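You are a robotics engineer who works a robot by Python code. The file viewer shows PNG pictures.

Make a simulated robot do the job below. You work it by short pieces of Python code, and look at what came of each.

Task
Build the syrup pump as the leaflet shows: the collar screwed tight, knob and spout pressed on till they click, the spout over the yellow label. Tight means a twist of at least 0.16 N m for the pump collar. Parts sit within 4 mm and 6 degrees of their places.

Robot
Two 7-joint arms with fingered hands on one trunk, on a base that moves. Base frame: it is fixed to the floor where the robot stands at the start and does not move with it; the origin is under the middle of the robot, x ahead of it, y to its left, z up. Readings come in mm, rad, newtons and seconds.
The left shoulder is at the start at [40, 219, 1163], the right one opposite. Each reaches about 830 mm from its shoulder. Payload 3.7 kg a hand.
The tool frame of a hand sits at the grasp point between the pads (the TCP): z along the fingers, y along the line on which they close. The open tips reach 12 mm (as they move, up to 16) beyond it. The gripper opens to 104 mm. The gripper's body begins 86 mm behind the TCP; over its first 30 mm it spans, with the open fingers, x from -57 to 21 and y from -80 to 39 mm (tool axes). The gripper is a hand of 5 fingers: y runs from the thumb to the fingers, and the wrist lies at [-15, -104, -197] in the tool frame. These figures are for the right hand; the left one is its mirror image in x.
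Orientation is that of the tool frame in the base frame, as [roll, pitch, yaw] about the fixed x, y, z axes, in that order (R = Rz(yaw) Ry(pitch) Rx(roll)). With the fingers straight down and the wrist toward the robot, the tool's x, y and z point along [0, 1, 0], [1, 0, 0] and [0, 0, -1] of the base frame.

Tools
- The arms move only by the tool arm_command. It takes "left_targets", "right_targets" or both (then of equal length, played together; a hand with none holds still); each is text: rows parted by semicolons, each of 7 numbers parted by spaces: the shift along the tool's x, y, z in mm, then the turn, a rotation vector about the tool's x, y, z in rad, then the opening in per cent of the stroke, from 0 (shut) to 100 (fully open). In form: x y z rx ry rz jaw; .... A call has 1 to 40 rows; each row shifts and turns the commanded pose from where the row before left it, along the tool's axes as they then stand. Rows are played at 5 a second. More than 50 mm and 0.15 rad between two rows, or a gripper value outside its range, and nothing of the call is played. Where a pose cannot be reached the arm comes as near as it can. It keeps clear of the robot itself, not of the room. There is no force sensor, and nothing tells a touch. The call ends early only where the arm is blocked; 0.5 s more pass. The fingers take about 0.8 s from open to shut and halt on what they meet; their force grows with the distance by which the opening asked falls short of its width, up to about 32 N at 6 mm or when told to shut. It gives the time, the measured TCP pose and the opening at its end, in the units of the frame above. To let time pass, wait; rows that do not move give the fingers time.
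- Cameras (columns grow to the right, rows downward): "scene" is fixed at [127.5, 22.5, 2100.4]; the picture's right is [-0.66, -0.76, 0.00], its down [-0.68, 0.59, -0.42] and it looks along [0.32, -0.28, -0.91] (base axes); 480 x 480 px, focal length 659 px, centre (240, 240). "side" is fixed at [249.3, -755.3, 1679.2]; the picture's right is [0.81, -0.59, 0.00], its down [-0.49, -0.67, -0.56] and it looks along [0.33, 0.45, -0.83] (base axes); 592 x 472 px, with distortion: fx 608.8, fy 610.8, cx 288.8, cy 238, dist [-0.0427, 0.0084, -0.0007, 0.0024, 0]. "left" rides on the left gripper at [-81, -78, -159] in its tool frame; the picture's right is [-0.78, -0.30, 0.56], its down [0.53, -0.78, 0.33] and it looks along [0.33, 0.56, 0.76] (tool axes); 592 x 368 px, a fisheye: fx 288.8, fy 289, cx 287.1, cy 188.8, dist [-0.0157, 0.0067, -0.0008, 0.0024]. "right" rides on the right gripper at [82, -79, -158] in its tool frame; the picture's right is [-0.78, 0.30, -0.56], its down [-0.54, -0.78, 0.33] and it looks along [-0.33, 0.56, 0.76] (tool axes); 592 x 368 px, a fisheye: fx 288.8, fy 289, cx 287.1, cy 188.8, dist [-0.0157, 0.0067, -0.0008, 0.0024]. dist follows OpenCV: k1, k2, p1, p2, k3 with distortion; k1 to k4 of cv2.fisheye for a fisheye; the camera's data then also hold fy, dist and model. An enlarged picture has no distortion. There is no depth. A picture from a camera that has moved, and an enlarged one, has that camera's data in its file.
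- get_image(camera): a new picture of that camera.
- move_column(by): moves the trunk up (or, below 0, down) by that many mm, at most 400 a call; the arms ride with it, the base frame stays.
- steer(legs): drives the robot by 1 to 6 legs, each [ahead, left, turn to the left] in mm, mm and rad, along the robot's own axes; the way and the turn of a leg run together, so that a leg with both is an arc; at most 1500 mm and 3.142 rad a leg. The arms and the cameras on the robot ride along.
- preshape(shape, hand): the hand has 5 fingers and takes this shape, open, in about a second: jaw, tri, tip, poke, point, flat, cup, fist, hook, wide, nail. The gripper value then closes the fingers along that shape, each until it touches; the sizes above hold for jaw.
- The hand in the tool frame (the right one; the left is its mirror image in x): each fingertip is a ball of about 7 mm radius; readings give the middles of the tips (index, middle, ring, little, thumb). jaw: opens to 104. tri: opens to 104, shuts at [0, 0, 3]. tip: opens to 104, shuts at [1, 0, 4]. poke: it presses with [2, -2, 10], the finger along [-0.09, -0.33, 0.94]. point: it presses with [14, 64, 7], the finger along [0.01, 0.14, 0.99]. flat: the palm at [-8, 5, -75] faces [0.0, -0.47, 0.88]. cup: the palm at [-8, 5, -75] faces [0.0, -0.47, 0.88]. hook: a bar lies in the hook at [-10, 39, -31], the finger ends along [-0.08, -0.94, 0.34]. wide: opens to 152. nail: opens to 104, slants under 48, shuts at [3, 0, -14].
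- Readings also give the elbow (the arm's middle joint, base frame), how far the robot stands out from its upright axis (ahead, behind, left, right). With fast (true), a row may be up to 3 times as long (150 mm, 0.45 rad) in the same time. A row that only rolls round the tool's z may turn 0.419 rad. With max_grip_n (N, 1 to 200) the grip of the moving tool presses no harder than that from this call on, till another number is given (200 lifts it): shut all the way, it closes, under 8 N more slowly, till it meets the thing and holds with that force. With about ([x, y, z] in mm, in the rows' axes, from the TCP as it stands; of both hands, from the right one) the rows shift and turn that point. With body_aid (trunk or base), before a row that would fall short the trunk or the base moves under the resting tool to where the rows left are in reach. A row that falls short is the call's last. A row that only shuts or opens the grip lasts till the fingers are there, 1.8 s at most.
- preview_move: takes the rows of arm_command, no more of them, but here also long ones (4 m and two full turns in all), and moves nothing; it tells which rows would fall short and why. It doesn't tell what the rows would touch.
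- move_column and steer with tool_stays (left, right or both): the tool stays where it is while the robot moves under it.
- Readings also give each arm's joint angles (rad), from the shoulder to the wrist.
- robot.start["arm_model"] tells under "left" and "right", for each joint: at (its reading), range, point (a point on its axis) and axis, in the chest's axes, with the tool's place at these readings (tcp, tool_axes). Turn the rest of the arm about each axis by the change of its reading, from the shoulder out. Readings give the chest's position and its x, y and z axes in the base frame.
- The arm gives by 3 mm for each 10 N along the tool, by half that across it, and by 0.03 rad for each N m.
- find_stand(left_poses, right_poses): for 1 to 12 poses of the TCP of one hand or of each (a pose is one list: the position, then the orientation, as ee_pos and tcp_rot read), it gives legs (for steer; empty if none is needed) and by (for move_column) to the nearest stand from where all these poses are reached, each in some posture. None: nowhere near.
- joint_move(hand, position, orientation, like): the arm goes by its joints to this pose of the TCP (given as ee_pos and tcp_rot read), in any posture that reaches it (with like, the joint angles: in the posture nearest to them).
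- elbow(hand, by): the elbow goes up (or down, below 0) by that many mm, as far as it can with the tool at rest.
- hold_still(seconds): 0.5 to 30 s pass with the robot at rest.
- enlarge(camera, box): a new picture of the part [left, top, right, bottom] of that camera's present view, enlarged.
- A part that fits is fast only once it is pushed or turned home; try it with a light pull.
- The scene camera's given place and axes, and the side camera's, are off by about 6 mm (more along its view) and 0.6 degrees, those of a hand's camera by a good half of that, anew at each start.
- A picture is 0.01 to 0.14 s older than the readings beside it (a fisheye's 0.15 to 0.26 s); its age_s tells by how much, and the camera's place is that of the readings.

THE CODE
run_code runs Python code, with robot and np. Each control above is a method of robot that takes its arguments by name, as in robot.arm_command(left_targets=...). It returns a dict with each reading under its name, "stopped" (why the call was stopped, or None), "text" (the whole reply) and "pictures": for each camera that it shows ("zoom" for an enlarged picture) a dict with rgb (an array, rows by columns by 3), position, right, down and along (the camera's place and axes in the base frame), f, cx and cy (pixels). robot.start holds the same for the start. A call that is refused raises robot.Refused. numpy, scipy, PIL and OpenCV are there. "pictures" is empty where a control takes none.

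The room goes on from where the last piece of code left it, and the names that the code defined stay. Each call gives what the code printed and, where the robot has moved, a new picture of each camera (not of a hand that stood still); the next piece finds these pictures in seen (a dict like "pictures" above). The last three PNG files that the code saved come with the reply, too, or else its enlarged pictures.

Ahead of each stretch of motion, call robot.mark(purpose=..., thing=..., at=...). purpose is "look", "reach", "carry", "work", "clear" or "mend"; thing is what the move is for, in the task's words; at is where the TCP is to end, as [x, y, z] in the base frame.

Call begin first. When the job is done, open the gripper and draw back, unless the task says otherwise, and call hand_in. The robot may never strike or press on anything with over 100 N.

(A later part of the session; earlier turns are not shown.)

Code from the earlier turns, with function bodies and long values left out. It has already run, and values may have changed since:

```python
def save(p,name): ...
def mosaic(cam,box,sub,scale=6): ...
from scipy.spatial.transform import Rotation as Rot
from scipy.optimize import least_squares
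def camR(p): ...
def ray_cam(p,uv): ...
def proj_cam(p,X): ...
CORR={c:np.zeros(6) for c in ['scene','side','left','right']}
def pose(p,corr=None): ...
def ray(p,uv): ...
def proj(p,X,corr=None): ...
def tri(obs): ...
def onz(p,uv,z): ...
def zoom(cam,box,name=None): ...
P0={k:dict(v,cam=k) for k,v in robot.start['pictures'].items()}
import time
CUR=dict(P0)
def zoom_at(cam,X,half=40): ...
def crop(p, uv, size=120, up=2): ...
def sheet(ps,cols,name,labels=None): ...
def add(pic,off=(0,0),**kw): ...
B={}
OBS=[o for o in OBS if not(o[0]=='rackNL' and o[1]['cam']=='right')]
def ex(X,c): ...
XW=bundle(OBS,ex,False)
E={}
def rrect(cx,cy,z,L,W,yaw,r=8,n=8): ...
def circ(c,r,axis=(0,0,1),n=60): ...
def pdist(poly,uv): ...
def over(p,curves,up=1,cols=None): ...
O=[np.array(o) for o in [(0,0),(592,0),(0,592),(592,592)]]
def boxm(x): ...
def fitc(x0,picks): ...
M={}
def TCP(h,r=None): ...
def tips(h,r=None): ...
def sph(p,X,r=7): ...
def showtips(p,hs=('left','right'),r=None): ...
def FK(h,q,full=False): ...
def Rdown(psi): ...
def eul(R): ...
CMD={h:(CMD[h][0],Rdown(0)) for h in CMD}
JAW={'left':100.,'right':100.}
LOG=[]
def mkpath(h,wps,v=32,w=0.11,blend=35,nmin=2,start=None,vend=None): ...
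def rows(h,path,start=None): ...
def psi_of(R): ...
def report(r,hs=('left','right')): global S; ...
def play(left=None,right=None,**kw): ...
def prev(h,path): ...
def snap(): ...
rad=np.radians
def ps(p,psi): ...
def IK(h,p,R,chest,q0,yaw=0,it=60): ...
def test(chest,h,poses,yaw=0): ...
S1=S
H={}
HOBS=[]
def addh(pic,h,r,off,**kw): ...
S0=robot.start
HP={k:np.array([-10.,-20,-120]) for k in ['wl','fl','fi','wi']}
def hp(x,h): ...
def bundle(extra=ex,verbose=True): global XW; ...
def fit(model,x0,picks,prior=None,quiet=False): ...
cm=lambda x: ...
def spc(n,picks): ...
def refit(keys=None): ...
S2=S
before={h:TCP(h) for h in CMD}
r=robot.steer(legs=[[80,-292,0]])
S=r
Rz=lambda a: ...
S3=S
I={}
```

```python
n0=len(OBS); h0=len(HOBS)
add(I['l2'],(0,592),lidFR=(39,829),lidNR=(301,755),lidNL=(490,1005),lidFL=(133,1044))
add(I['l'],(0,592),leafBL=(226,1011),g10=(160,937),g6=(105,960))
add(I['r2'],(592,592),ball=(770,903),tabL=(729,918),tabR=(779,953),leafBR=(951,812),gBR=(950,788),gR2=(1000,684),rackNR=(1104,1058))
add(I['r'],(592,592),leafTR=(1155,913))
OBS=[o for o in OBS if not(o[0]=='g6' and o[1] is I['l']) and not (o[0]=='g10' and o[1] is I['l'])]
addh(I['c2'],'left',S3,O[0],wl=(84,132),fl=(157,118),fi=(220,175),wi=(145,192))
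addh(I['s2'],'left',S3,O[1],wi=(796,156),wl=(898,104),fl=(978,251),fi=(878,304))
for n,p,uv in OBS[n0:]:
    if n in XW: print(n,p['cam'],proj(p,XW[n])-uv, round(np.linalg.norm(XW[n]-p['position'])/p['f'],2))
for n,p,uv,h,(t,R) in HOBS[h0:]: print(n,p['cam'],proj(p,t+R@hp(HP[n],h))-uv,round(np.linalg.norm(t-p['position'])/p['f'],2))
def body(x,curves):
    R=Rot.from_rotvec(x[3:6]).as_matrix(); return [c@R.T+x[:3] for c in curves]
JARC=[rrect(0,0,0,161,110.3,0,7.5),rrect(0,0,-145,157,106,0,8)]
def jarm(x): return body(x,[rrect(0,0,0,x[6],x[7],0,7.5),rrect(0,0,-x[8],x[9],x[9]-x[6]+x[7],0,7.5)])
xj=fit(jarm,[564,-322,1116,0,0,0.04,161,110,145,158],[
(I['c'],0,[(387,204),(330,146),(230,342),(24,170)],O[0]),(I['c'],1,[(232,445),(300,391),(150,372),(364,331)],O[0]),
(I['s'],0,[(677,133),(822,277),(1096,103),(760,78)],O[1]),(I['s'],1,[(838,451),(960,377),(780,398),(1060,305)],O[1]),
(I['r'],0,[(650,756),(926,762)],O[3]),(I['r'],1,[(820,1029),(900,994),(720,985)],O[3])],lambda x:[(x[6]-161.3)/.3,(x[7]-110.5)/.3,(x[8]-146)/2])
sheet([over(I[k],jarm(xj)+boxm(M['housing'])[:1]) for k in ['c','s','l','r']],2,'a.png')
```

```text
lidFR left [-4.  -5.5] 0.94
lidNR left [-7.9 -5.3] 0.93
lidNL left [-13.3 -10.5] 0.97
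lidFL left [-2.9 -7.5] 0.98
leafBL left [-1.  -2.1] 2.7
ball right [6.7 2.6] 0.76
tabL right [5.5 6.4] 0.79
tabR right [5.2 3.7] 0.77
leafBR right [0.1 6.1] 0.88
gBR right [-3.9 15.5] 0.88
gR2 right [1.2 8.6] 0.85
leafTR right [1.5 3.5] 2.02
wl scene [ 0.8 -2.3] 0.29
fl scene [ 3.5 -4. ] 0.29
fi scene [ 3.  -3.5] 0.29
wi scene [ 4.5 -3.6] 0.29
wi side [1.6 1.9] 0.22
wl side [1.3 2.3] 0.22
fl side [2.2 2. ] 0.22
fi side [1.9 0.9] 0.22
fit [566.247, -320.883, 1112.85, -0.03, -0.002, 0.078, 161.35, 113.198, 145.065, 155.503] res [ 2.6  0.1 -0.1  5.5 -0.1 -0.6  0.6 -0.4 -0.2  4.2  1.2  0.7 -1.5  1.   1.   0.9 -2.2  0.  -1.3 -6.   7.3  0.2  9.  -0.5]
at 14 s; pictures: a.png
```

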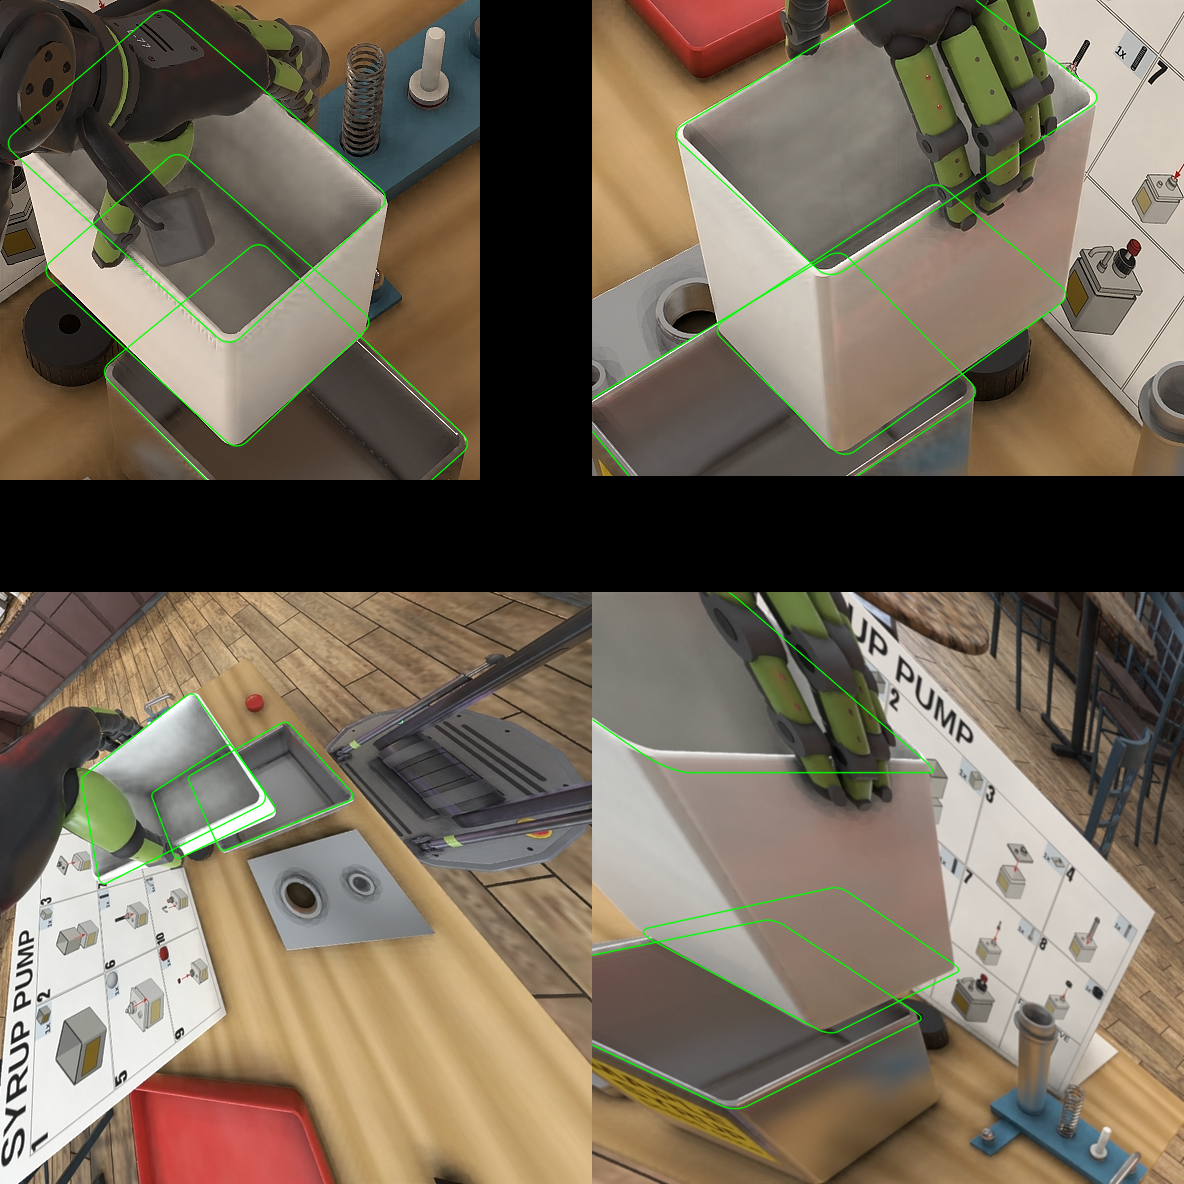

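```python
STATES=[S0,S1,S2,S3]
CAMT={'left':np.array([-81,-78,-159.]),'right':np.array([82,-79,-158.])}
DP={}
def skey(h,t): return (h,)+tuple(np.round(t,1))
def stof(p):
    if 'st' not in p:
        h=p['cam']; c=[TCP(h,r) for r in STATES+[S]]; d=[np.linalg.norm(t+R@CAMT[h]-p['position']) for t,R in c]
        p['st']=skey(h,c[int(np.argmin(d))][0]); 
        if min(d)>3: print('state?',min(d))
    return p['st']
def pose(p,corr=None):
    c=CORR[p['cam']] if corr is None else corr
    R=camR(p); o=np.array(p['position'],float)+R@c[:3]; R=R@Rot.from_rotvec(c[3:]).as_matrix()
    if p['cam'] in CAMT and stof(p) in DP:
        g=DP[p['st']]; t=np.array(p['st'][1:]); Q=Rot.from_rotvec(g[3:]).as_matrix(); o=t+g[:3]+Q@(o-t); R=Q@R
    return o,R
def bundle(extra=ex,verbose=True):
    global XW
    names=sorted({o[0] for o in OBS}); names=[n for n in names if sum(o[0]==n for o in OBS)>1]
    obs=[o for o in OBS if o[0] in names]; hn=list(HP)
    cams=list(CORR); X0=np.array([XW[n] if n in XW else tri([(p,uv) for n2,p,uv in obs if n2==n])[0] for n in names])
    sig={'scene':[6,6,10,.0105,.0105,.0105],'side':[6,6,10,.0105,.0105,.0105],'left':[3,3,3,.006,.006,.006],'right':[3,3,3,.006,.006,.006]}
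    gs=sorted({stof(o[1]) for o in obs if o[1]['cam'] in CAMT}|{skey(o[3],o[4][0]) for o in HOBS})
    ng=len(gs); nh=len(hn)
    pics={}
    for n,p,uv in obs: pics.setdefault(id(p),(p,camR(p),[],[])); pics[id(p)][2].append(names.index(n)); pics[id(p)][3].append(uv)
    hpics={}
    for n,p,uv,h,T in HOBS: hpics.setdefault((id(p),h),(p,camR(p),[],[],h,T)); hpics[(id(p),h)][2].append(hn.index(n)); hpics[(id(p),h)][3].append(uv)
    def res(x):
        c=x[:24].reshape(4,6); g=x[24:24+6*ng].reshape(-1,6); Hh=x[24+6*ng:24+6*ng+3*nh].reshape(-1,3); X=x[24+6*ng+3*nh:].reshape(-1,3); r=[]
        RC=Rot.from_rotvec(c[:,3:]).as_matrix(); RG=Rot.from_rotvec(g[:,3:]).as_matrix()
        def ps_(p,R):
            i=cams.index(p['cam']); o=np.array(p['position'])+R@c[i,:3]; R=R@RC[i]
            if p['cam'] in CAMT:
                j=gs.index(p['st']); t=np.array(p['st'][1:]); o=t+g[j,:3]+RG[j]@(o-t); R=RG[j]@R
            return o,R
        for p,R,ii,uv in pics.values():
            o,R=ps_(p,R); r.append((proj_cam(p,(X[ii]-o)@R)-uv).ravel()/1.2)
        for p,R,ii,uv,h,(t,Rt) in hpics.values():
            o,R=ps_(p,R); j=gs.index(skey(h,t)); Y=t+g[j,:3]+hp(Hh[ii],h)@(RG[j]@Rt).T; r.append((proj_cam(p,(Y-o)@R)-uv).ravel()/1.2)
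        for i,k in enumerate(cams): r.append(c[i]/sig[k])
        r.append((g/[.7,.7,.7,.003,.003,.003]).ravel())
        if extra: r.append(extra(dict(zip(names,X)),None))
        return np.concatenate(r)
    s=least_squares(res,np.r_[np.concatenate([CORR[k] for k in cams]),np.concatenate([DP.get(k,np.zeros(6)) for k in gs]),np.concatenate([HP[k] for k in hn]),X0.ravel()],x_scale='jac',loss='soft_l1',f_scale=1.5,max_nfev=80)
    c=s.x[:24].reshape(4,6)
    for i,k in enumerate(cams): CORR[k]=c[i].copy(); print(k,c[i][:3],np.degrees(c[i][3:]).round(2).tolist())
    for i,k in enumerate(gs): DP[k]=s.x[24+6*i:][:6].copy(); print(k[0],np.array(k[1:]),DP[k][:3],np.degrees(DP[k][3:]).round(2).tolist())
    for i,k in enumerate(hn): HP[k]=s.x[24+6*ng+3*i:][:3].copy()
    XW=dict(zip(names,s.x[24+6*ng+3*nh:].reshape(-1,3)))
    print('cost',s.cost,HP)
    if verbose:
        for n in names: print(n,XW[n],[(p['cam'][:2],round(float(np.linalg.norm(proj(p,XW[n])-uv)),1)) for n2,p,uv in obs if n2==n])
OBS=[o for o in OBS if not(o[0]=='gBR' and o[1] is I['r2'])]
t=time.time(); bundle(); print(time.time()-t); refit()
```

```text
state? 3.022531569762615
state? 3.022531569762615
state? 3.471651513316744
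state? 3.471651513316744
scene [2.3 6.5 6.1] [0.41, -0.82, -0.15]
side [-1.9 -6.3 -0.5] [0.17, 0.02, -0.07]
left [ 1.2 -2.2  2.2] [0.01, -0.12, -0.1]
right [ 4.3 -3.6  1.3] [0.01, 0.23, 0.01]
left [ 419.6  -72.9 1085.6] [0.  0.1 0. ] [0.08, 0.21, 0.05]
left [507.3 -23.2 986.1] [-0.  -0.   0.1] [0.07, 0.17, -0.21]
left [ 561.4 -322.1 1109.6] [-0.1 -0.2 -0.2] [-0.29, -0.09, 0.12]
right [ 320.3 -433.3 1125.6] [-0.1  0.3  0.4] [0.13, -0.13, -0.03]
right [ 404.4 -724.7 1125.3] [ 0.3 -0.3 -0.3] [-0.19, 0.1, -0.05]
cost 104.53645550928447 {'wl': array([ -25.6,  -25.3, -137.2]), 'fl': array([ -25.6,   -0.6, -118.6]), 'fi': array([  -1.4,   -0.6, -118.8]), 'wi': array([  -1.3,  -25.3, -137.1])}
ball [ 562.8 -454.2  829.9] [('sc', 1.0), ('si', 0.3), ('ri', 0.7), ('ri', 2.8)]
boss [ 447.4 -174.5  832.5] [('ri', 0.7), ('le', 1.8), ('sc', 1.2)]
g10 [ 759.5 -164.4  891.3] [('sc', 2.2), ('si', 2.3), ('ri', 0.8), ('le', 1.0)]
g12 [ 756.6 -364.4  888.8] [('si', 0.4), ('ri', 1.8), ('le', 1.1)]
g4 [ 844.2 -368.6 1041.9] [('sc', 3.7), ('ri', 5.6), ('le', 1.5)]
g6 [ 801.8 -165.   968. ] [('sc', 5.0), ('si', 1.3), ('ri', 2.6), ('le', 1.1)]
g7 [ 801.8 -265.8  965.9] [('ri', 1.5), ('si', 1.3), ('le', 1.5)]
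g8 [ 799.3 -366.6  967.3] [('sc', 1.6), ('si', 2.2), ('ri', 4.1), ('le', 3.0), ('le', 1.8)]
gBL [723.  -62.  813.8] [('sc', 3.3), ('si', 1.6), ('ri', 1.9), ('le', 3.9)]
gBR [ 710.  -464.2  813.7] [('si', 0.3), ('le', 0.5)]
gR1 [ 797.3 -465.3  967.2] [('sc', 1.3), ('si', 1.1), ('ri', 1.7), ('le', 0.6)]
gR2 [ 753.6 -464.8  890.5] [('sc', 1.0), ('si', 1.4), ('le', 0.9), ('le', 1.3), ('ri', 2.2)]
gTL [ 850.1  -65.3 1042.6] [('sc', 3.0), ('si', 1.2), ('le', 0.6)]
gTR [ 841.  -467.6 1042.6] [('sc', 0.5), ('si', 0.1), ('ri', 0.7), ('le', 0.6)]
labBL [ 407.  -280.3  840.7] [('sc', 0.2), ('ri', 0.2)]
labTL [ 407.1 -280.4  917.2] [('sc', 1.4), ('ri', 0.8)]
labTR [ 410.6 -369.5  917.2] [('sc', 1.1), ('ri', 0.8)]
leafBL [717.3 -53.2 807.9] [('sc', 0.6), ('si', 2.1), ('ri', 1.2), ('le', 2.0), ('le', 1.6)]
leafBR [ 706.9 -471.5  807.9] [('sc', 0.1), ('le', 1.8), ('le', 1.6), ('ri', 2.3)]
leafTL [ 868.5  -56.5 1068.3] [('sc', 1.1), ('le', 1.8)]
leafTR [ 857.2 -476.3 1068.4] [('le', 1.5), ('sc', 0.7), ('si', 0.3), ('ri', 1.0), ('le', 1.3), ('ri', 1.5)]
lidFL [ 582.3 -116.5  817.2] [('ri', 0.7), ('si', 0.8), ('ri', 0.1), ('le', 0.5), ('le', 1.4)]
lidFR [ 579.7 -238.4  817.3] [('sc', 1.1), ('le', 1.0), ('le', 3.8), ('le', 1.1)]
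lidNL [ 412.  -112.8  817.1] [('si', 0.7), ('ri', 1.4), ('le', 0.3), ('le', 3.5), ('sc', 1.2), ('le', 0.7)]
lidNR [ 409.2 -233.8  817.2] [('sc', 0.7), ('ri', 0.4), ('le', 0.5), ('le', 1.4), ('sc', 0.4), ('le', 0.6)]
neck [ 524.9 -176.4  843.4] [('sc', 0.9), ('si', 1.2), ('ri', 1.6), ('le', 1.0), ('sc', 3.0)]
rackFL [ 688.8 -428.2  823.2] [('sc', 0.3), ('ri', 0.3), ('le', 0.6), ('le', 1.0)]
rackNR [ 595.9 -651.5  826.5] [('le', 0.7), ('ri', 0.6)]
tabL [ 549.3 -439.1  808.3] [('sc', 0.3), ('si', 1.1), ('ri', 3.0), ('ri', 1.2)]
tabR [ 547.7 -468.2  808.3] [('sc', 0.3), ('si', 0.6), ('ri', 1.7), ('ri', 0.9)]
8.253252029418945
housing [495.372, -321.069, 942.562, 172.818, 122.266, 0.033, 808.621, 7.45]
jar [513.996, -25.163, 952.564, 160.785, 110.896, -0.12, 810.821, 7.553]
cyl_top [ 647.9 -459.2  986.    17.6]
cyl_fl [ 647.8 -459.2  972.8   22.6]
cyl_hole [ 648.4 -459.1  823.5   18.7]
spr_top [ 644.5 -519.1  918.1   12.2]
spr_hole [ 645.  -519.4  822.4   13.4]
pis_top [ 642.2 -576.4  891.6    5.8]
pis_head [ 641.7 -576.4  832.6   13. ]
spout_fl [ 643.4 -632.1  841.9   10.8]
knob_top [ 412.5 -516.6  821.3   17.9]
knob_bot [ 412.4 -516.5  803.5   18.1]
col_top [ 660.2 -290.5  832.2   28.4]
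col_hole [ 660.5 -290.6  831.8    6.8]
neck [ 525.3 -176.8  843.2   24.3]
boss [ 447.5 -174.5  833.4   12.3]
at 14 s; pictures: none, as the robot has not moved
```

```python
jp=[(I['c'],0,[(387,204),(330,146),(230,342)],O[0]),(I['c'],1,[(232,445),(300,391),(150,372),(364,331)],O[0]),
(I['s'],0,[(677,133),(822,277),(1096,103),(760,78)],O[1]),(I['s'],1,[(838,451),(960,377),(780,398),(1060,305)],O[1]),
(I['r'],0,[(650,756),(926,762)],O[3]),(I['r'],1,[(820,1029),(900,994),(720,985)],O[3]),
(I['l'],0,[(194,693),(261,800),(96,879)],O[2]),(I['l'],1,[(275,813)],O[2])]
xj=fit(jarm,[564,-322,1116,0,0,0.04,161,110,145,158],jp,lambda x:[(x[6]-161)/.3,(x[7]-110.5)/.3,(x[8]-146)/2])
sheet([over(I[k],jarm(xj)+boxm(M['housing'])[:1]) for k in ['c','s','l','r']],2,'a.png')
```

```text
fit [564.138, -322.576, 1115.608, -0.012, -0.021, 0.054, 161.106, 110.721, 147.703, 155.742] res [-0.2  0.8  1.6 -0.9  0.1  0.6 -0.1  0.3  0.1  0.4  1.3 -2.3  2.   1.1  0.3  0.2  0.2 -0.1 -0.7  8.5 -0.8 -1.3  2.1 -0.7  0.4  0.7  0.9]
at 14 s; pictures: a.png
```

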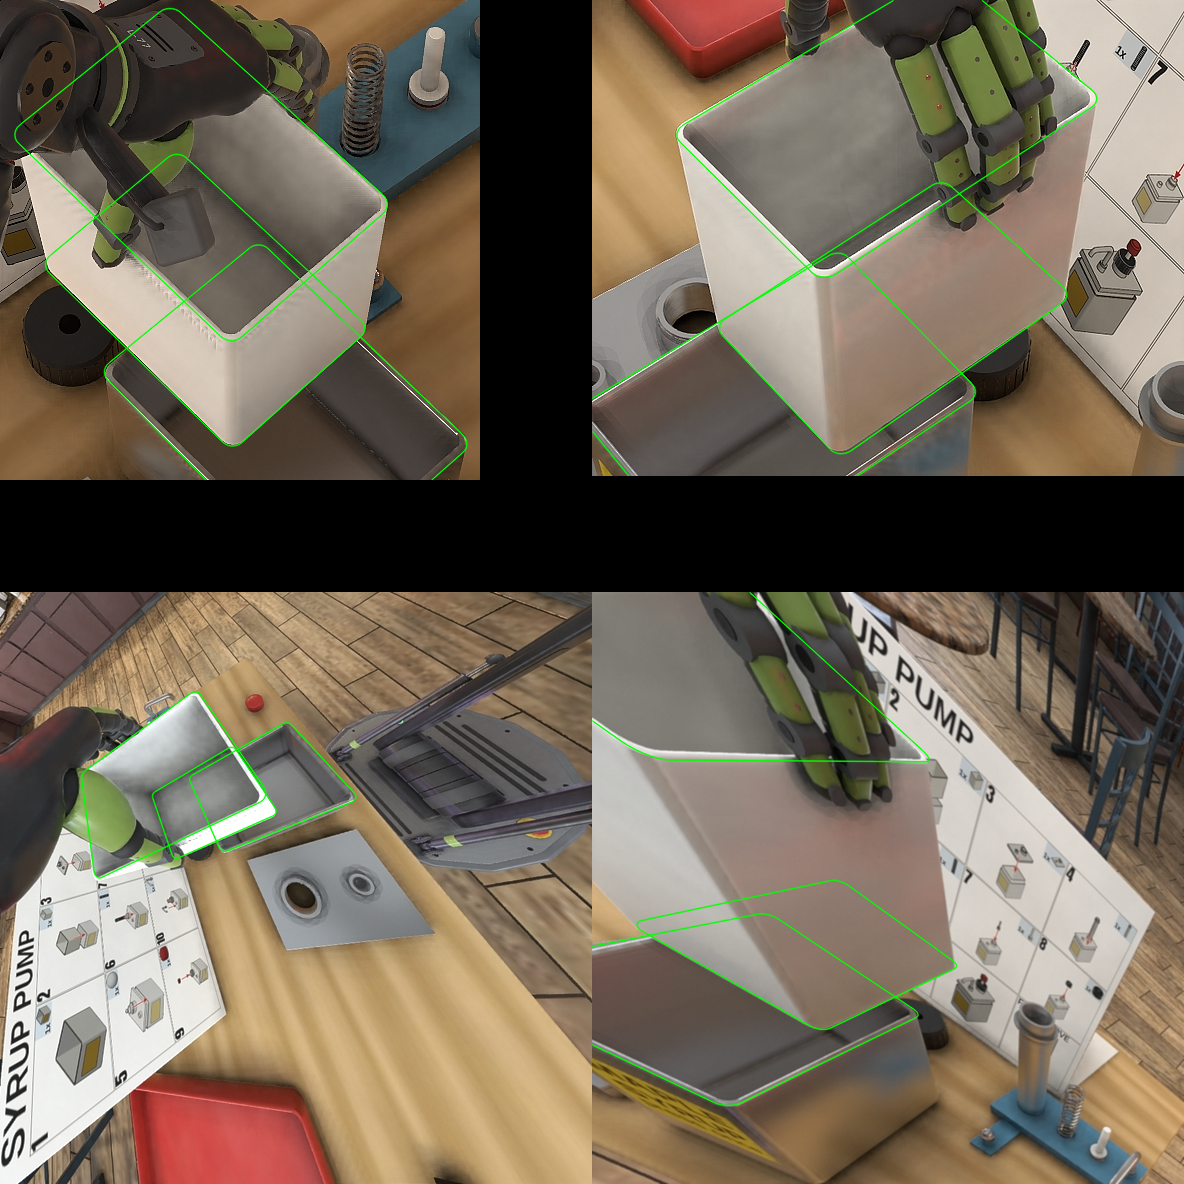

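```python
def move_obj(h,po,Ro,pt,Rt):
    """commanded pose that takes an object now at (po,Ro) to (pt,Rt)"""
    Q=Rt@Ro.T; p,R=CMD[h]; return np.array(pt)+Q@(p-np.array(po)),Q@R
HC=np.array([495.4,-321.1]); HY=0.034
pt,Rt=move_obj('left',xj[:3],Rot.from_rotvec(xj[3:6]*[.8,.8,1]).as_matrix(),[*HC,1091],Rz(HY))
print(pt)
r=play(left=mkpath('left',[(pt+[0,0,17],Rt),(pt,Rt)],v=22,blend=12))
snap(); S4=S
J={}
J['c']=zoom('scene',[190,170,330,310]); J['s']=zoom('side',[150,140,360,320]); J['l']=zoom('left',[300,100,480,320]); J['r']=zoom('right',[0,0,110,130])
xj2=np.r_[HC,1091,0,0,HY,xj[6:]]
sheet([over(J[k],jarm(xj2)+boxm(M['housing'])[:1]) for k in ['c','s','l','r']],2,'a.png')
```

```text
[ 492.6 -320.5 1084.2]
left t=15.9 p=[ 494.5 -317.5 1084.2] psi=-88.9 err=[ 1.9  3.  -0. ] rerr(deg)=[0.23, 0.1, -0.11] grip=102.1 q=[1.58, 0.43, -1.19, 1.72, 1.8, -1.34, -0.23] elbow=[417.5, 43.2, 1174.3]
at 16 s; pictures: scene, left, side, a.png
```

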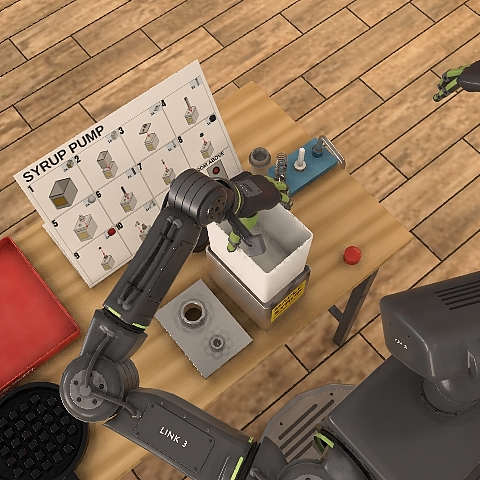

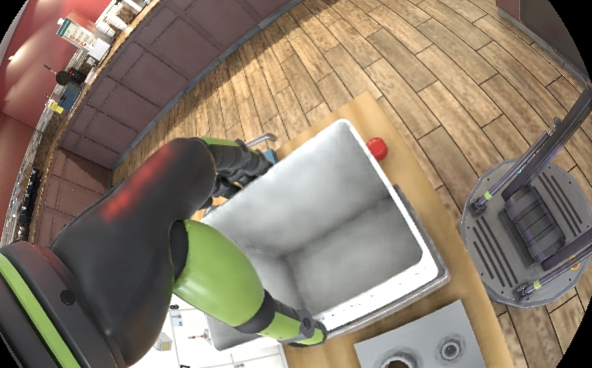

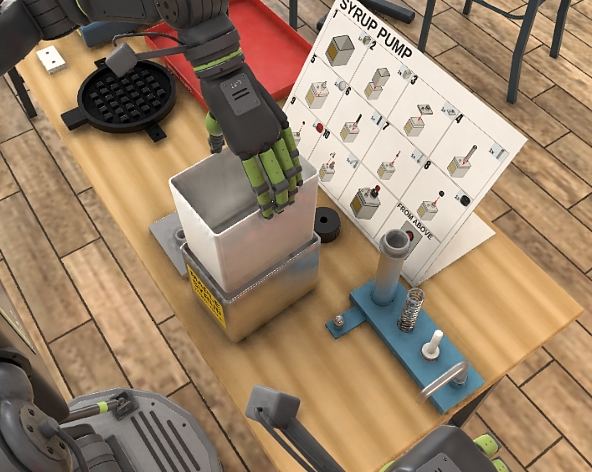

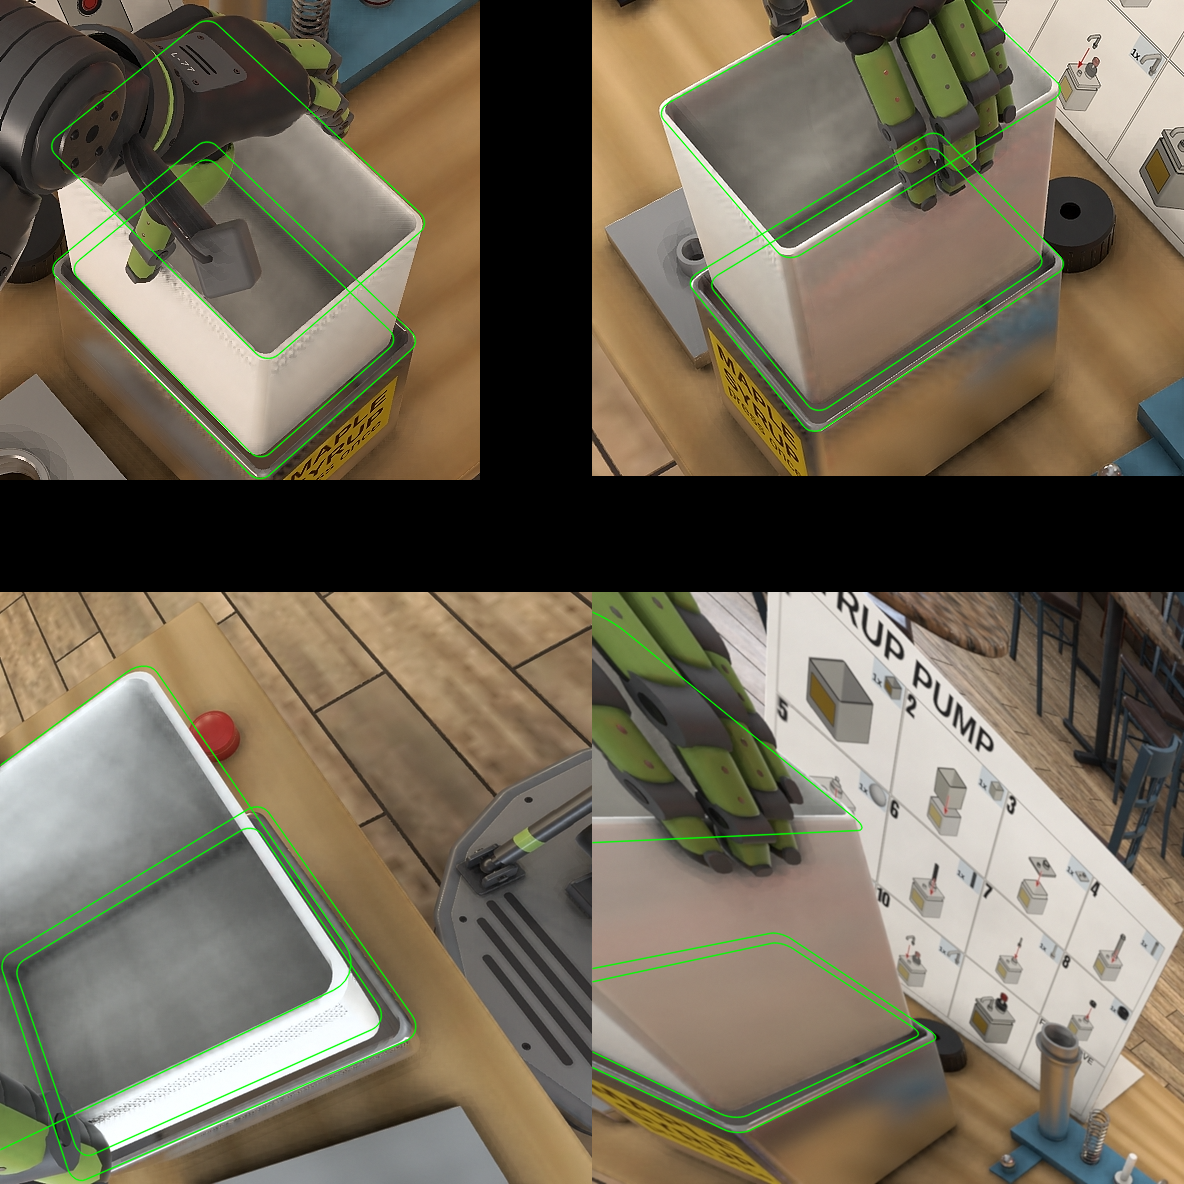

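```python
p,R=CMD['left']
r=play(left=mkpath('left',[(p+[-1,-1,-20],),(p+[-1.5,-1.3,-133],)],v=18,blend=8))
print(r['left_fingertips'])
snap()
a=zoom('side',[160,170,350,330]); b=zoom('scene',[195,190,325,320])
xj2=np.r_[HC,958,0,0,HY,xj[6:]]
sheet([over(p,jarm(xj2)[:1]+boxm(M['housing'])[:1]) for p in (a,b)],2,'a.png')
```

```text
left t=18.1 p=[ 492.3 -320.6  962.3] psi=-88.6 err=[ 1.2  1.2 11.1] rerr(deg)=[0.01, -0.53, 0.18] grip=102.5 q=[1.37, 0.47, -1.33, 1.8, 1.6, -1.14, -0.28] elbow=[407.0, 51.9, 1112.4]
[[-6.5, 62.0, 0.5], [11.7, 61.3, 2.0], [27.0, 60.9, -0.5], [43.0, 56.7, -19.0], [1.4, -59.7, 0.0]]
at 18 s; pictures: scene, left, side, a.png
```

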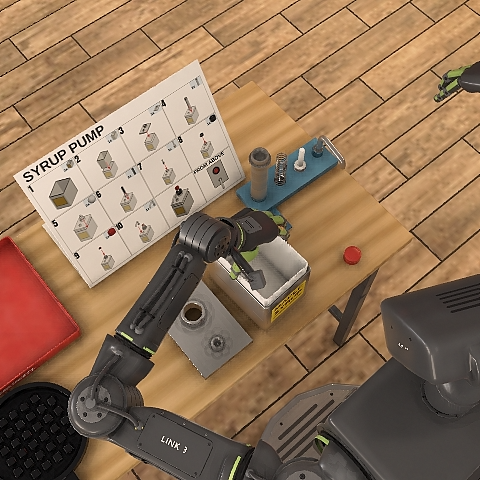

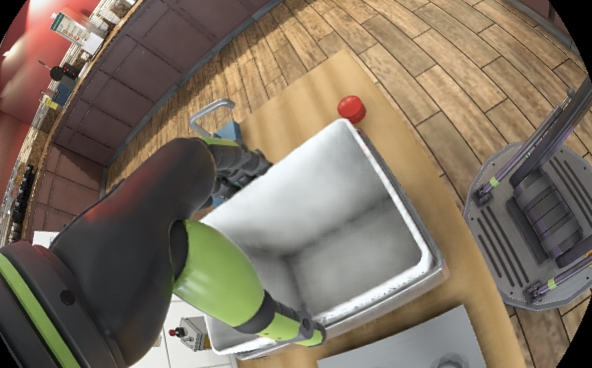

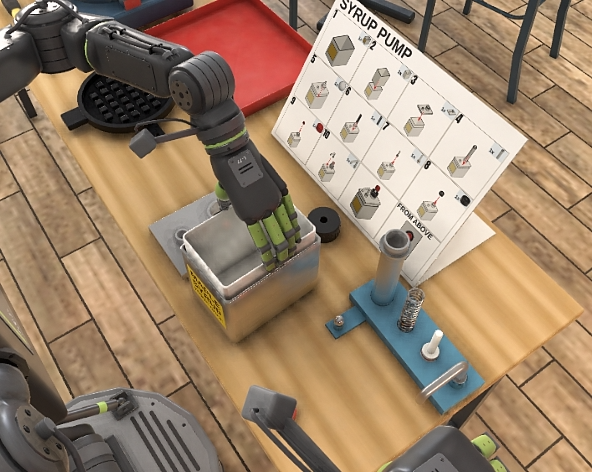

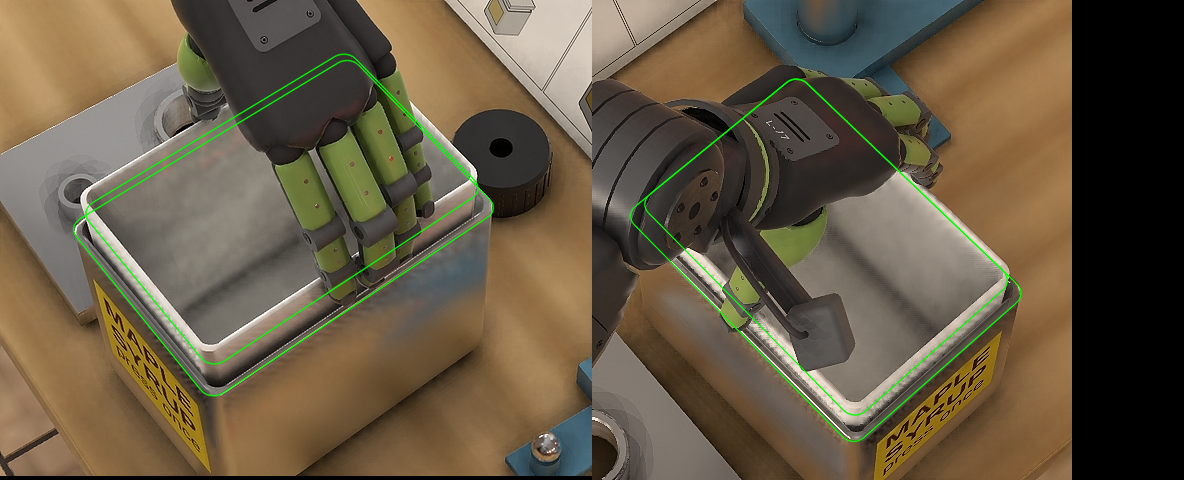

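```python
print('floor FR',tri([(E['scene'],(204,130)),(E['right'],(453,941-592)),(B['left'],(919-592,1047-592))]))
print('floor FL',tri([(E['side'],(926-592,158)),(E['right'],(291,839-592))]))
print(tips('left'))
a=zoom('side',[235,215,333,293]); b=zoom('right',[0,20,90,110]); c=zoom('scene',[205,235,285,315]); d=zoom('left',[230,240,470,368])
sheet([a,b,c,d],2,'a.png')
```

```text
floor FR (array([ 576.6, -372.5,  823.9]), [0.3, 0.5, 0.3])
floor FL (array([ 570.4, -265.7,  825. ]), [0.1, 0.1])
[[ 487.3 -382.7  961.3]
 [ 505.5 -381.6  959.6]
 [ 520.8 -380.8  962. ]
 [ 536.8 -376.4  980.5]
 [ 492.2 -260.9  962.9]]
at 18 s; pictures: a.png
```

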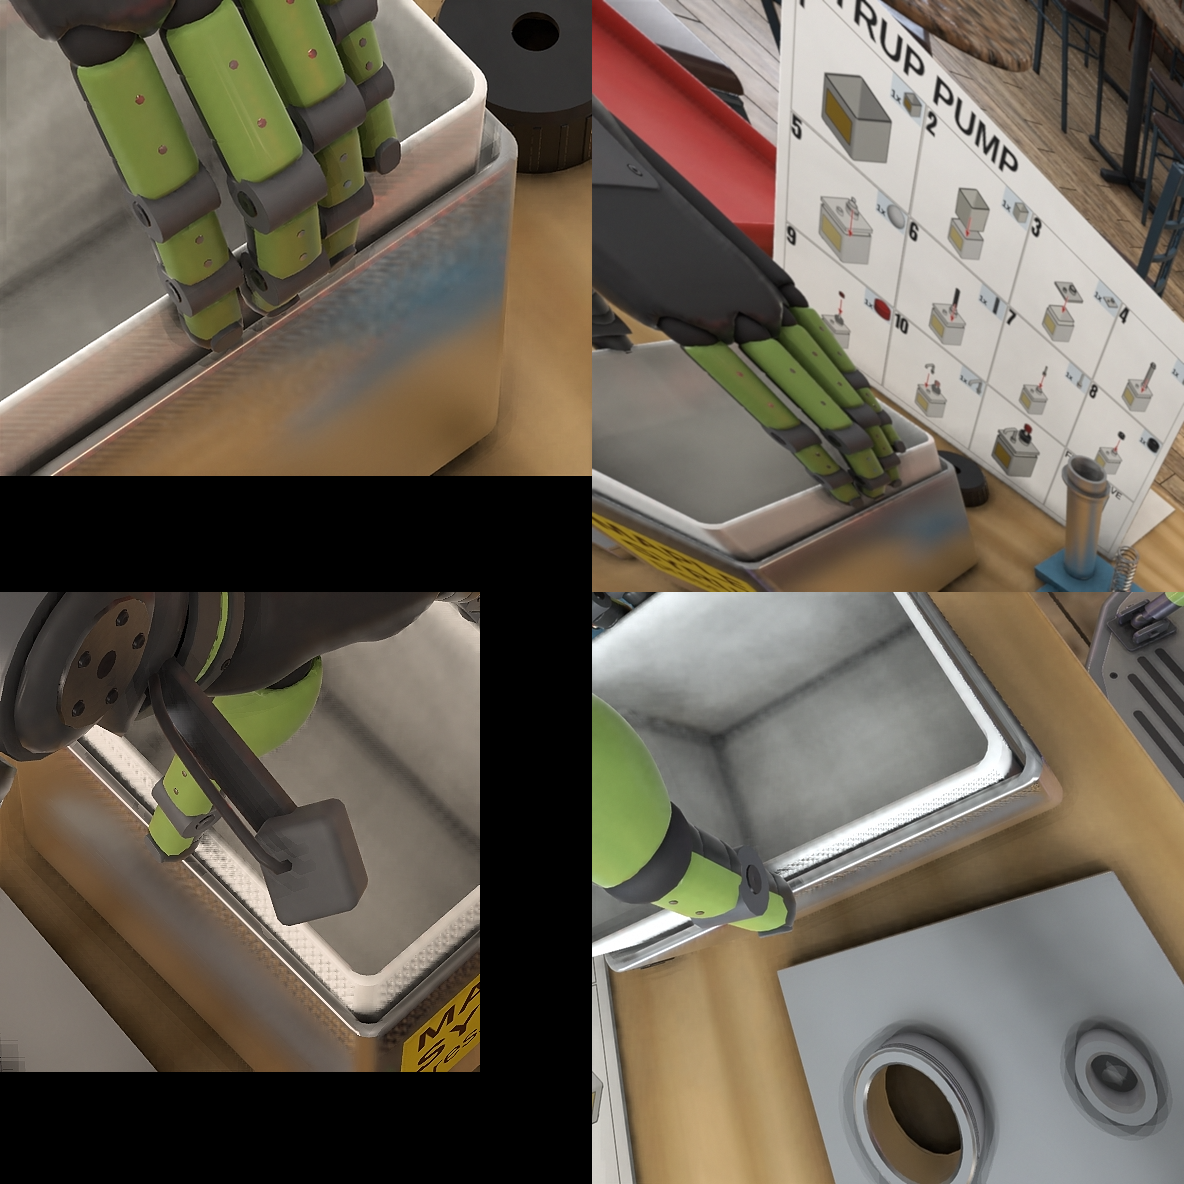

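```python
p,R=CMD['left']
robot.mark(purpose='clear',thing='jar',at=(p+[0,0,60]).tolist())
pa=[(p+[0,0,9],R,62),(p+[0,0,11],R,72),(p+[0,0,12],R,82)]
JAW['left']=82
pa+=mkpath('left',[(p+[0,0,55],R,82),((510,-235,1020),Rdown(rad(-60)),75)],start=(pa[-1][0],R),v=30)
r=play(left=pa)
robot.mark(purpose='reach',thing='lid',at=[525,-177,836])
r=robot.preshape(shape='tri',hand='left'); JAW['left']=100; S=r; print(r['left_fingertips'])
Rl=Rdown(rad(-30))
r=play(left=mkpath('left',[((522,-172,985),Rdown(rad(-38)),85),((525,-176.5,872),Rl,72)],v=30)); print(r['left_fingertips'])
snap(); S5=S; STATES+=[S4,S5]
K={}
K['l']=zoom_at('left',[500,-176,830],90); K['c']=zoom_at('scene',[510,-176,900],60); K['s']=zoom_at('side',[500,-176,900],70); K['s2']=zoom('side',[160,170,350,330])
cs=[circ(M[k][:3],M[k][3]) for k in ['neck','boss']]+[XW[k] for k in ['lidFL','lidFR','lidNL','lidNR']]
sheet([showtips(over(K[k],cs),['left']) for k in ['c','s','l']]+[K['s2']],2,'a.png')
```

```text
left t=21.6 p=[ 511.6 -232.5 1019.8] psi=-60.5 err=[ 1.6  2.5 -0.2] rerr(deg)=[-0.15, -0.15, -0.49] grip=113.9 q=[1.47, 0.76, -1.27, 2.02, 1.47, -1.18, 0.22] elbow=[364.0, 130.8, 1147.6]
[[-8.2, 57.1, 3.1], [8.4, 59.7, 4.0], [25.1, -8.6, -49.8], [36.2, -9.4, -57.4], [-0.2, -59.8, 1.7]]
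left t=24.8 p=[ 523.7 -173.8  871.7] psi=-30.6 err=[-1.3  2.7 -0.3] rerr(deg)=[-0.05, 0.14, -0.58] grip=71.1 q=[1.2, 0.89, -1.46, 2.12, 0.83, -1.06, 0.81] elbow=[320.9, 162.5, 1085.8]
[[-7.6, 39.6, 3.3], [8.5, 40.4, 3.8], [24.9, -6.8, -57.2], [36.3, -7.5, -62.2], [0.2, -39.9, 4.4]]
at 25 s; pictures: scene, left, side, a.png
```

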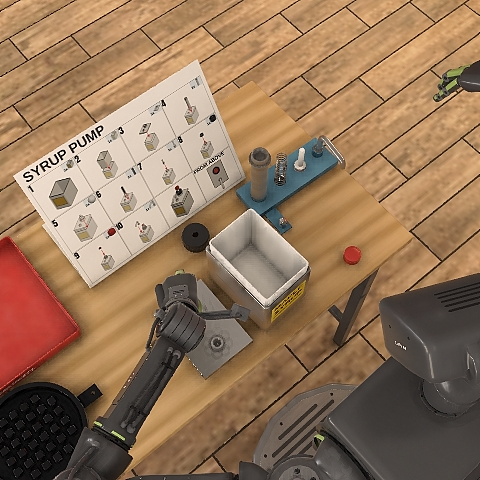

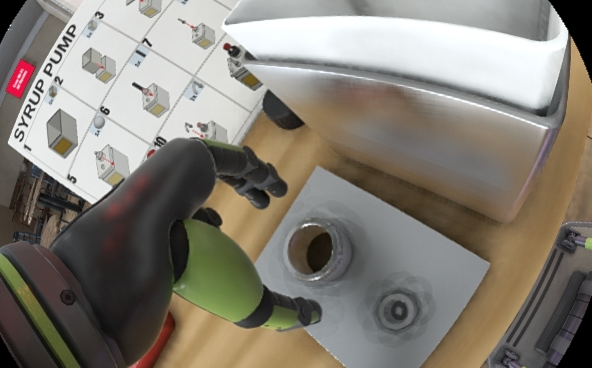

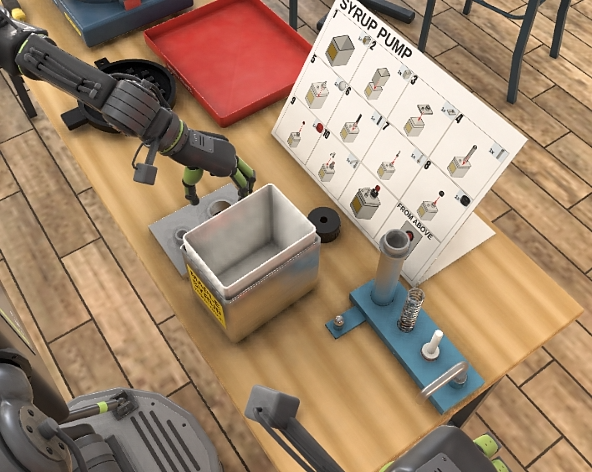

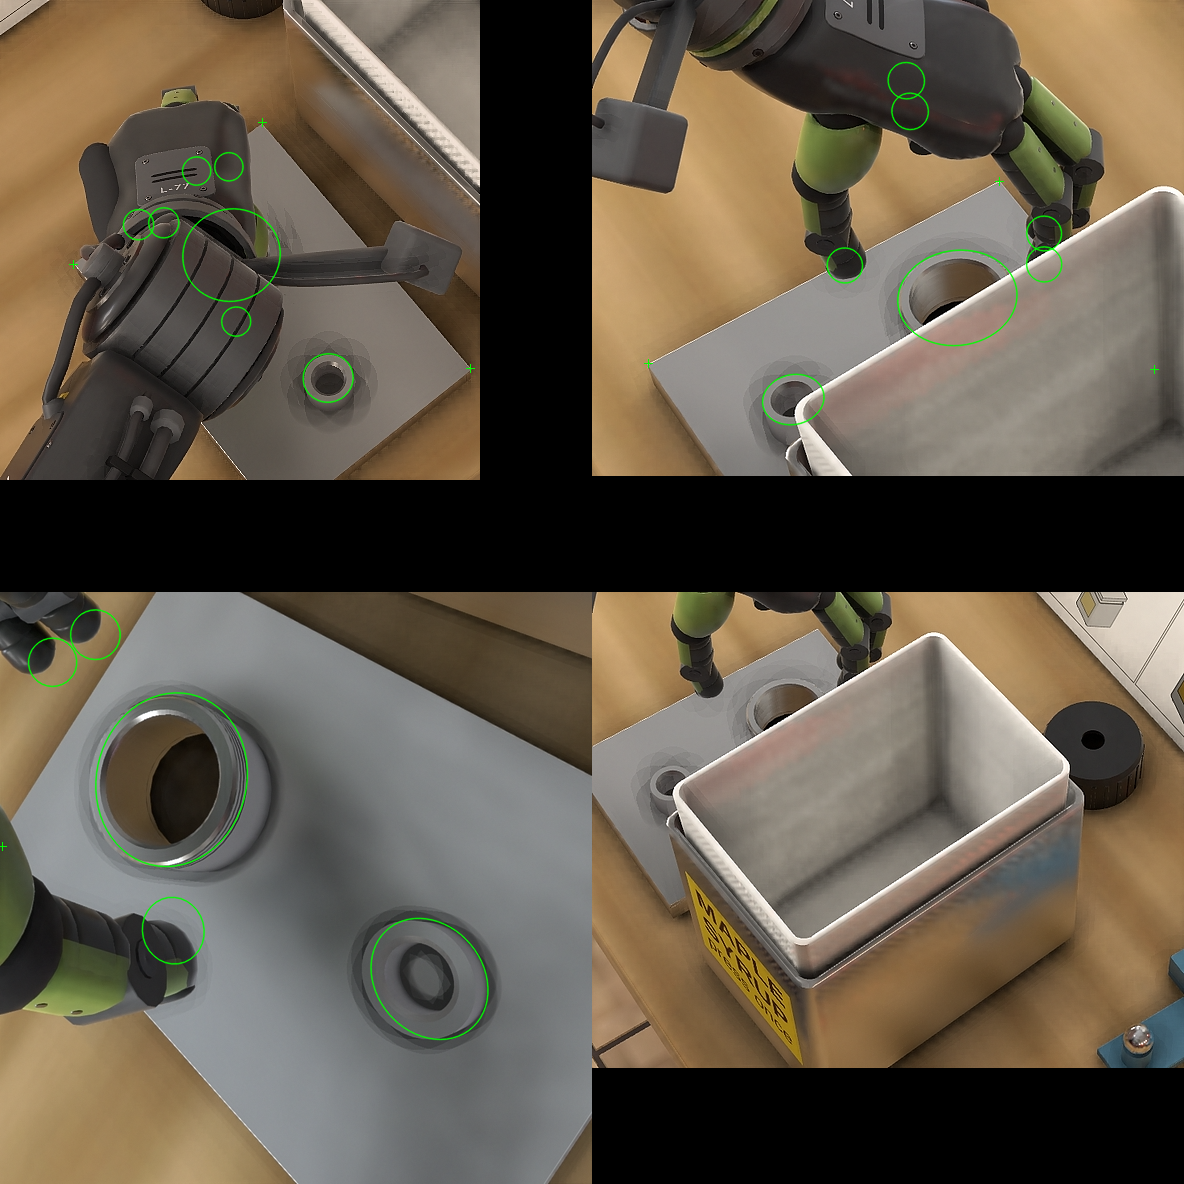

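```python
for st,p in [(S0,P0['left']),(S1,H['l1']),(S2,None),(S3,I['l']),(S4,J['l']),(S5,K['l']),(S5,CUR['left'])]:
    if p is None: continue
    t,R=TCP('left',st); Rc=camR(p)
    print(R.T@(p['position']-t),np.degrees(Rot.from_matrix(R.T@Rc).as_rotvec()).round(2).tolist(), p['position'])
for r in LOG:
    if 'left' in r['pictures']:
        p=r['pictures']['left']; t,R=TCP('left',r); print('log',R.T@(p['position']-t),np.degrees(Rot.from_matrix(R.T@camR(p)).as_rotvec()).round(2).tolist())
for r in LOG:
    t,R=TCP('left',r); f,Q=FK('left',r['left_joint angles']); print(t-f,r['chest position'],np.degrees(Rot.from_matrix(R@Q.T).as_rotvec()).round(2).tolist(), r['robot x, y, heading'])
```

```text
[ -81.1  -75.9 -159.5] [-38.44, -38.4, -143.59] [ 343.9 -154.3 1245.1]
[ -78.6  -79.8 -159.1] [-38.63, -38.4, -143.65] [ 439.9   66.  1145.3]
[ -80.3  -81.3 -158.1] [-38.61, -38.53, -143.51] [ 478.1 -244.5 1268. ]
[ -82.2  -78.7 -160. ] [-38.6, -38.44, -143.57] [ 413.7 -242.6 1246.7]
[ -80.2  -77.1 -159.1] [-38.78, -38.46, -143.61] [ 416.9 -203.5 1031.1]
[ -80.2  -77.1 -159.1] [-38.78, -38.46, -143.61] [ 416.9 -203.5 1031.1]
[   1.5   -4.5 1161.6] [2.3, -2.2, 1164.5] [0.17, 0.27, -0.04] [0.0, 1.7, 0.003]
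[   2.6   -4.3 1162.8] [1.9, -2.0, 1164.6] [0.2, 0.1, 0.03] [0.0, 1.7, 0.003]
[   4.    -3.6 1160.9] [2.9, -1.7, 1163.3] [0.17, -0.08, -0.03] [0.0, 1.7, 0.003]
[  87.  -293.9 1161. ] [83.7, -295.1, 1165.4] [0.22, 0.22, 0.36] [81.4, -292.9, 0.0]
[  83.3 -293.8 1162.1] [82.4, -293.9, 1163.9] [0.19, 0.08, 0.33] [81.4, -292.9, 0.002]
[  85.2 -294.3 1164.1] [83.6, -294.6, 1164.3] [0.11, 0.02, 0.04] [81.4, -292.9, 0.0]
[  83.2 -294.1 1160.8] [82.5, -293.8, 1162.3] [0.04, 0.03, 0.11] [81.4, -292.9, 0.0]
at 25 s; pictures: none, as the robot has not moved
```

```python
CMD['left']=(CMD['left'][0]+[0.5,2.0,0],Rz(rad(-.2))@CMD['left'][1])
pg=np.array([525.3,-176.8,835.5]); Rl=Rdown(rad(-30))
pa=mkpath('left',[(pg,Rl,66)],v=14)
pa+=[(pg,Rl,j) for j in (56,46,36,36)]
r=play(left=pa,max_grip_n=22); print(r['left_fingertips'])
snap()
a=zoom_at('left',[525,-176,830],90); b=zoom_at('right',[500,-250,900],60)
sheet([showtips(over(a,cs),['left'])],1,'a.png')
```

```text
left t=28.2 p=[ 525.3 -177.   837. ] psi=-30.0 err=[ 0.  -0.2  1.5] rerr(deg)=[-0.02, 0.19, -0.01] grip=39.6 q=[1.12, 0.86, -1.48, 2.07, 0.73, -1.01, 0.84] elbow=[321.6, 155.8, 1066.6]
[[-8.7, 29.7, 4.0], [8.8, 29.2, 3.8], [25.1, -6.8, -62.5], [36.5, -7.6, -67.6], [-0.8, -26.3, 3.2]]
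at 28 s; pictures: scene, left, side, a.png
```

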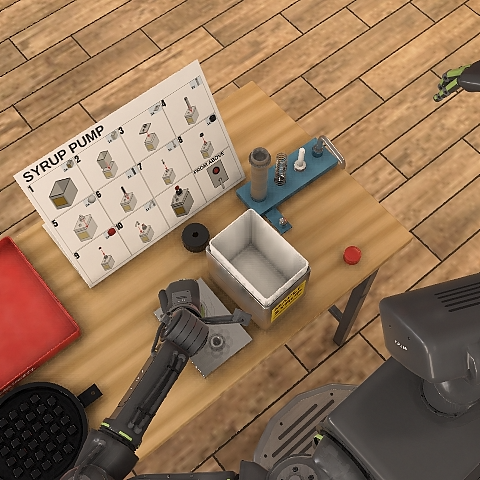

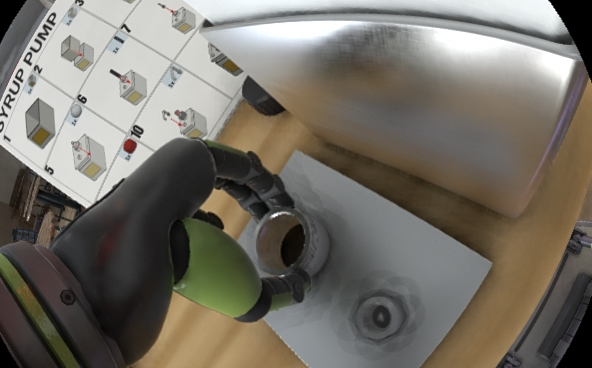

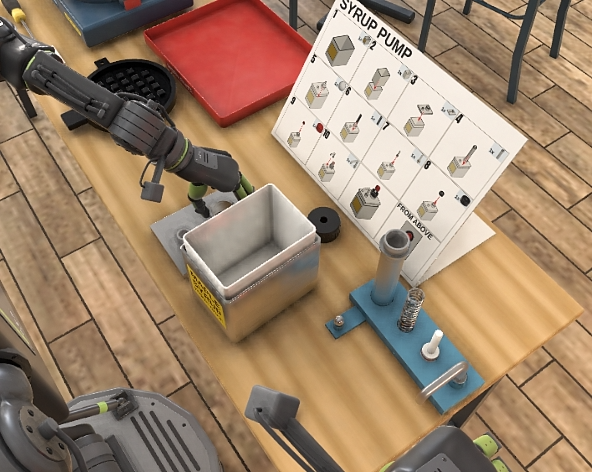

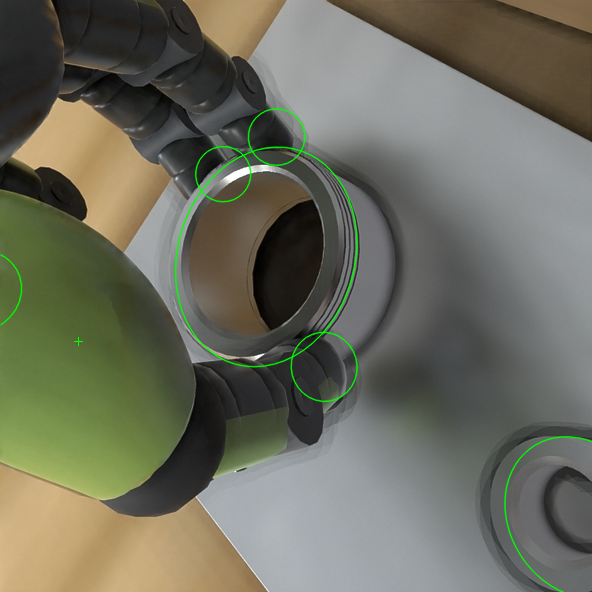

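```python
K['c2']=zoom('scene',[195,195,325,325]); K['s3']=zoom('side',[170,175,340,311])
xj3=fit(lambda x:[rrect(x[0],x[1],x[2],161,110.6,x[3],7.5)],[495,-321,969,0.03],[(K['s2'],0,[(933,632),(1069,768),(803,945),(673,795),(803,708),(1002,694)],O[3])],lambda x:[(x[2]-969)/1])
sheet([over(K[k],[rrect(*xj3[:3],161,110.6,xj3[3],7.5)]+boxm(M['housing'])[:1]) for k in ['c2','s3']],2,'a.png')
robot.mark(purpose='carry',thing='lid',at=[525,-320,992])
lidc=np.mean([XW[k] for k in ['lidFL','lidFR','lidNL','lidNR']],0); d=(XW['lidFL']+XW['lidFR']-XW['lidNL']-XW['lidNR']); lidy=np.arctan2(d[1],d[0]); print(lidc,lidy,np.linalg.norm(d)/2,np.linalg.norm(XW['lidFL']-XW['lidFR']))
pt,Rt=move_obj('left',lidc,Rz(lidy),[xj3[0],xj3[1],1005],Rz(xj3[3]))
r=play(left=mkpath('left',[(pg+[0,3,40],),(pg+[0,3,195],),(pt,Rt)],v=28,blend=30)); print(r['left_fingertips'])
```

```text
fit [494.726, -320.996, 969.367, 0.046] res [0.2 0.3 0.4 0.3 0.2 0.2 0.4]
[ 495.8 -175.4  817.2] -0.024382806792801606 170.48288143226873 121.87190174914394
left t=31.5 p=[ 523.6 -318.6 1023.3] psi=-25.8 err=[-0.6  1.7 -0. ] rerr(deg)=[0.06, 0.13, 0.11] grip=39.5 q=[1.56, 0.38, -1.36, 1.98, 1.06, -1.48, 1.11] elbow=[425.0, 28.0, 1164.1]
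[[-9.2, 28.7, 3.7], [9.2, 28.2, 4.8], [25.5, -4.1, -65.9], [36.6, -5.6, -71.4], [-0.8, -26.8, 2.9]]
at 31 s; pictures: scene, left, side, a.png
```

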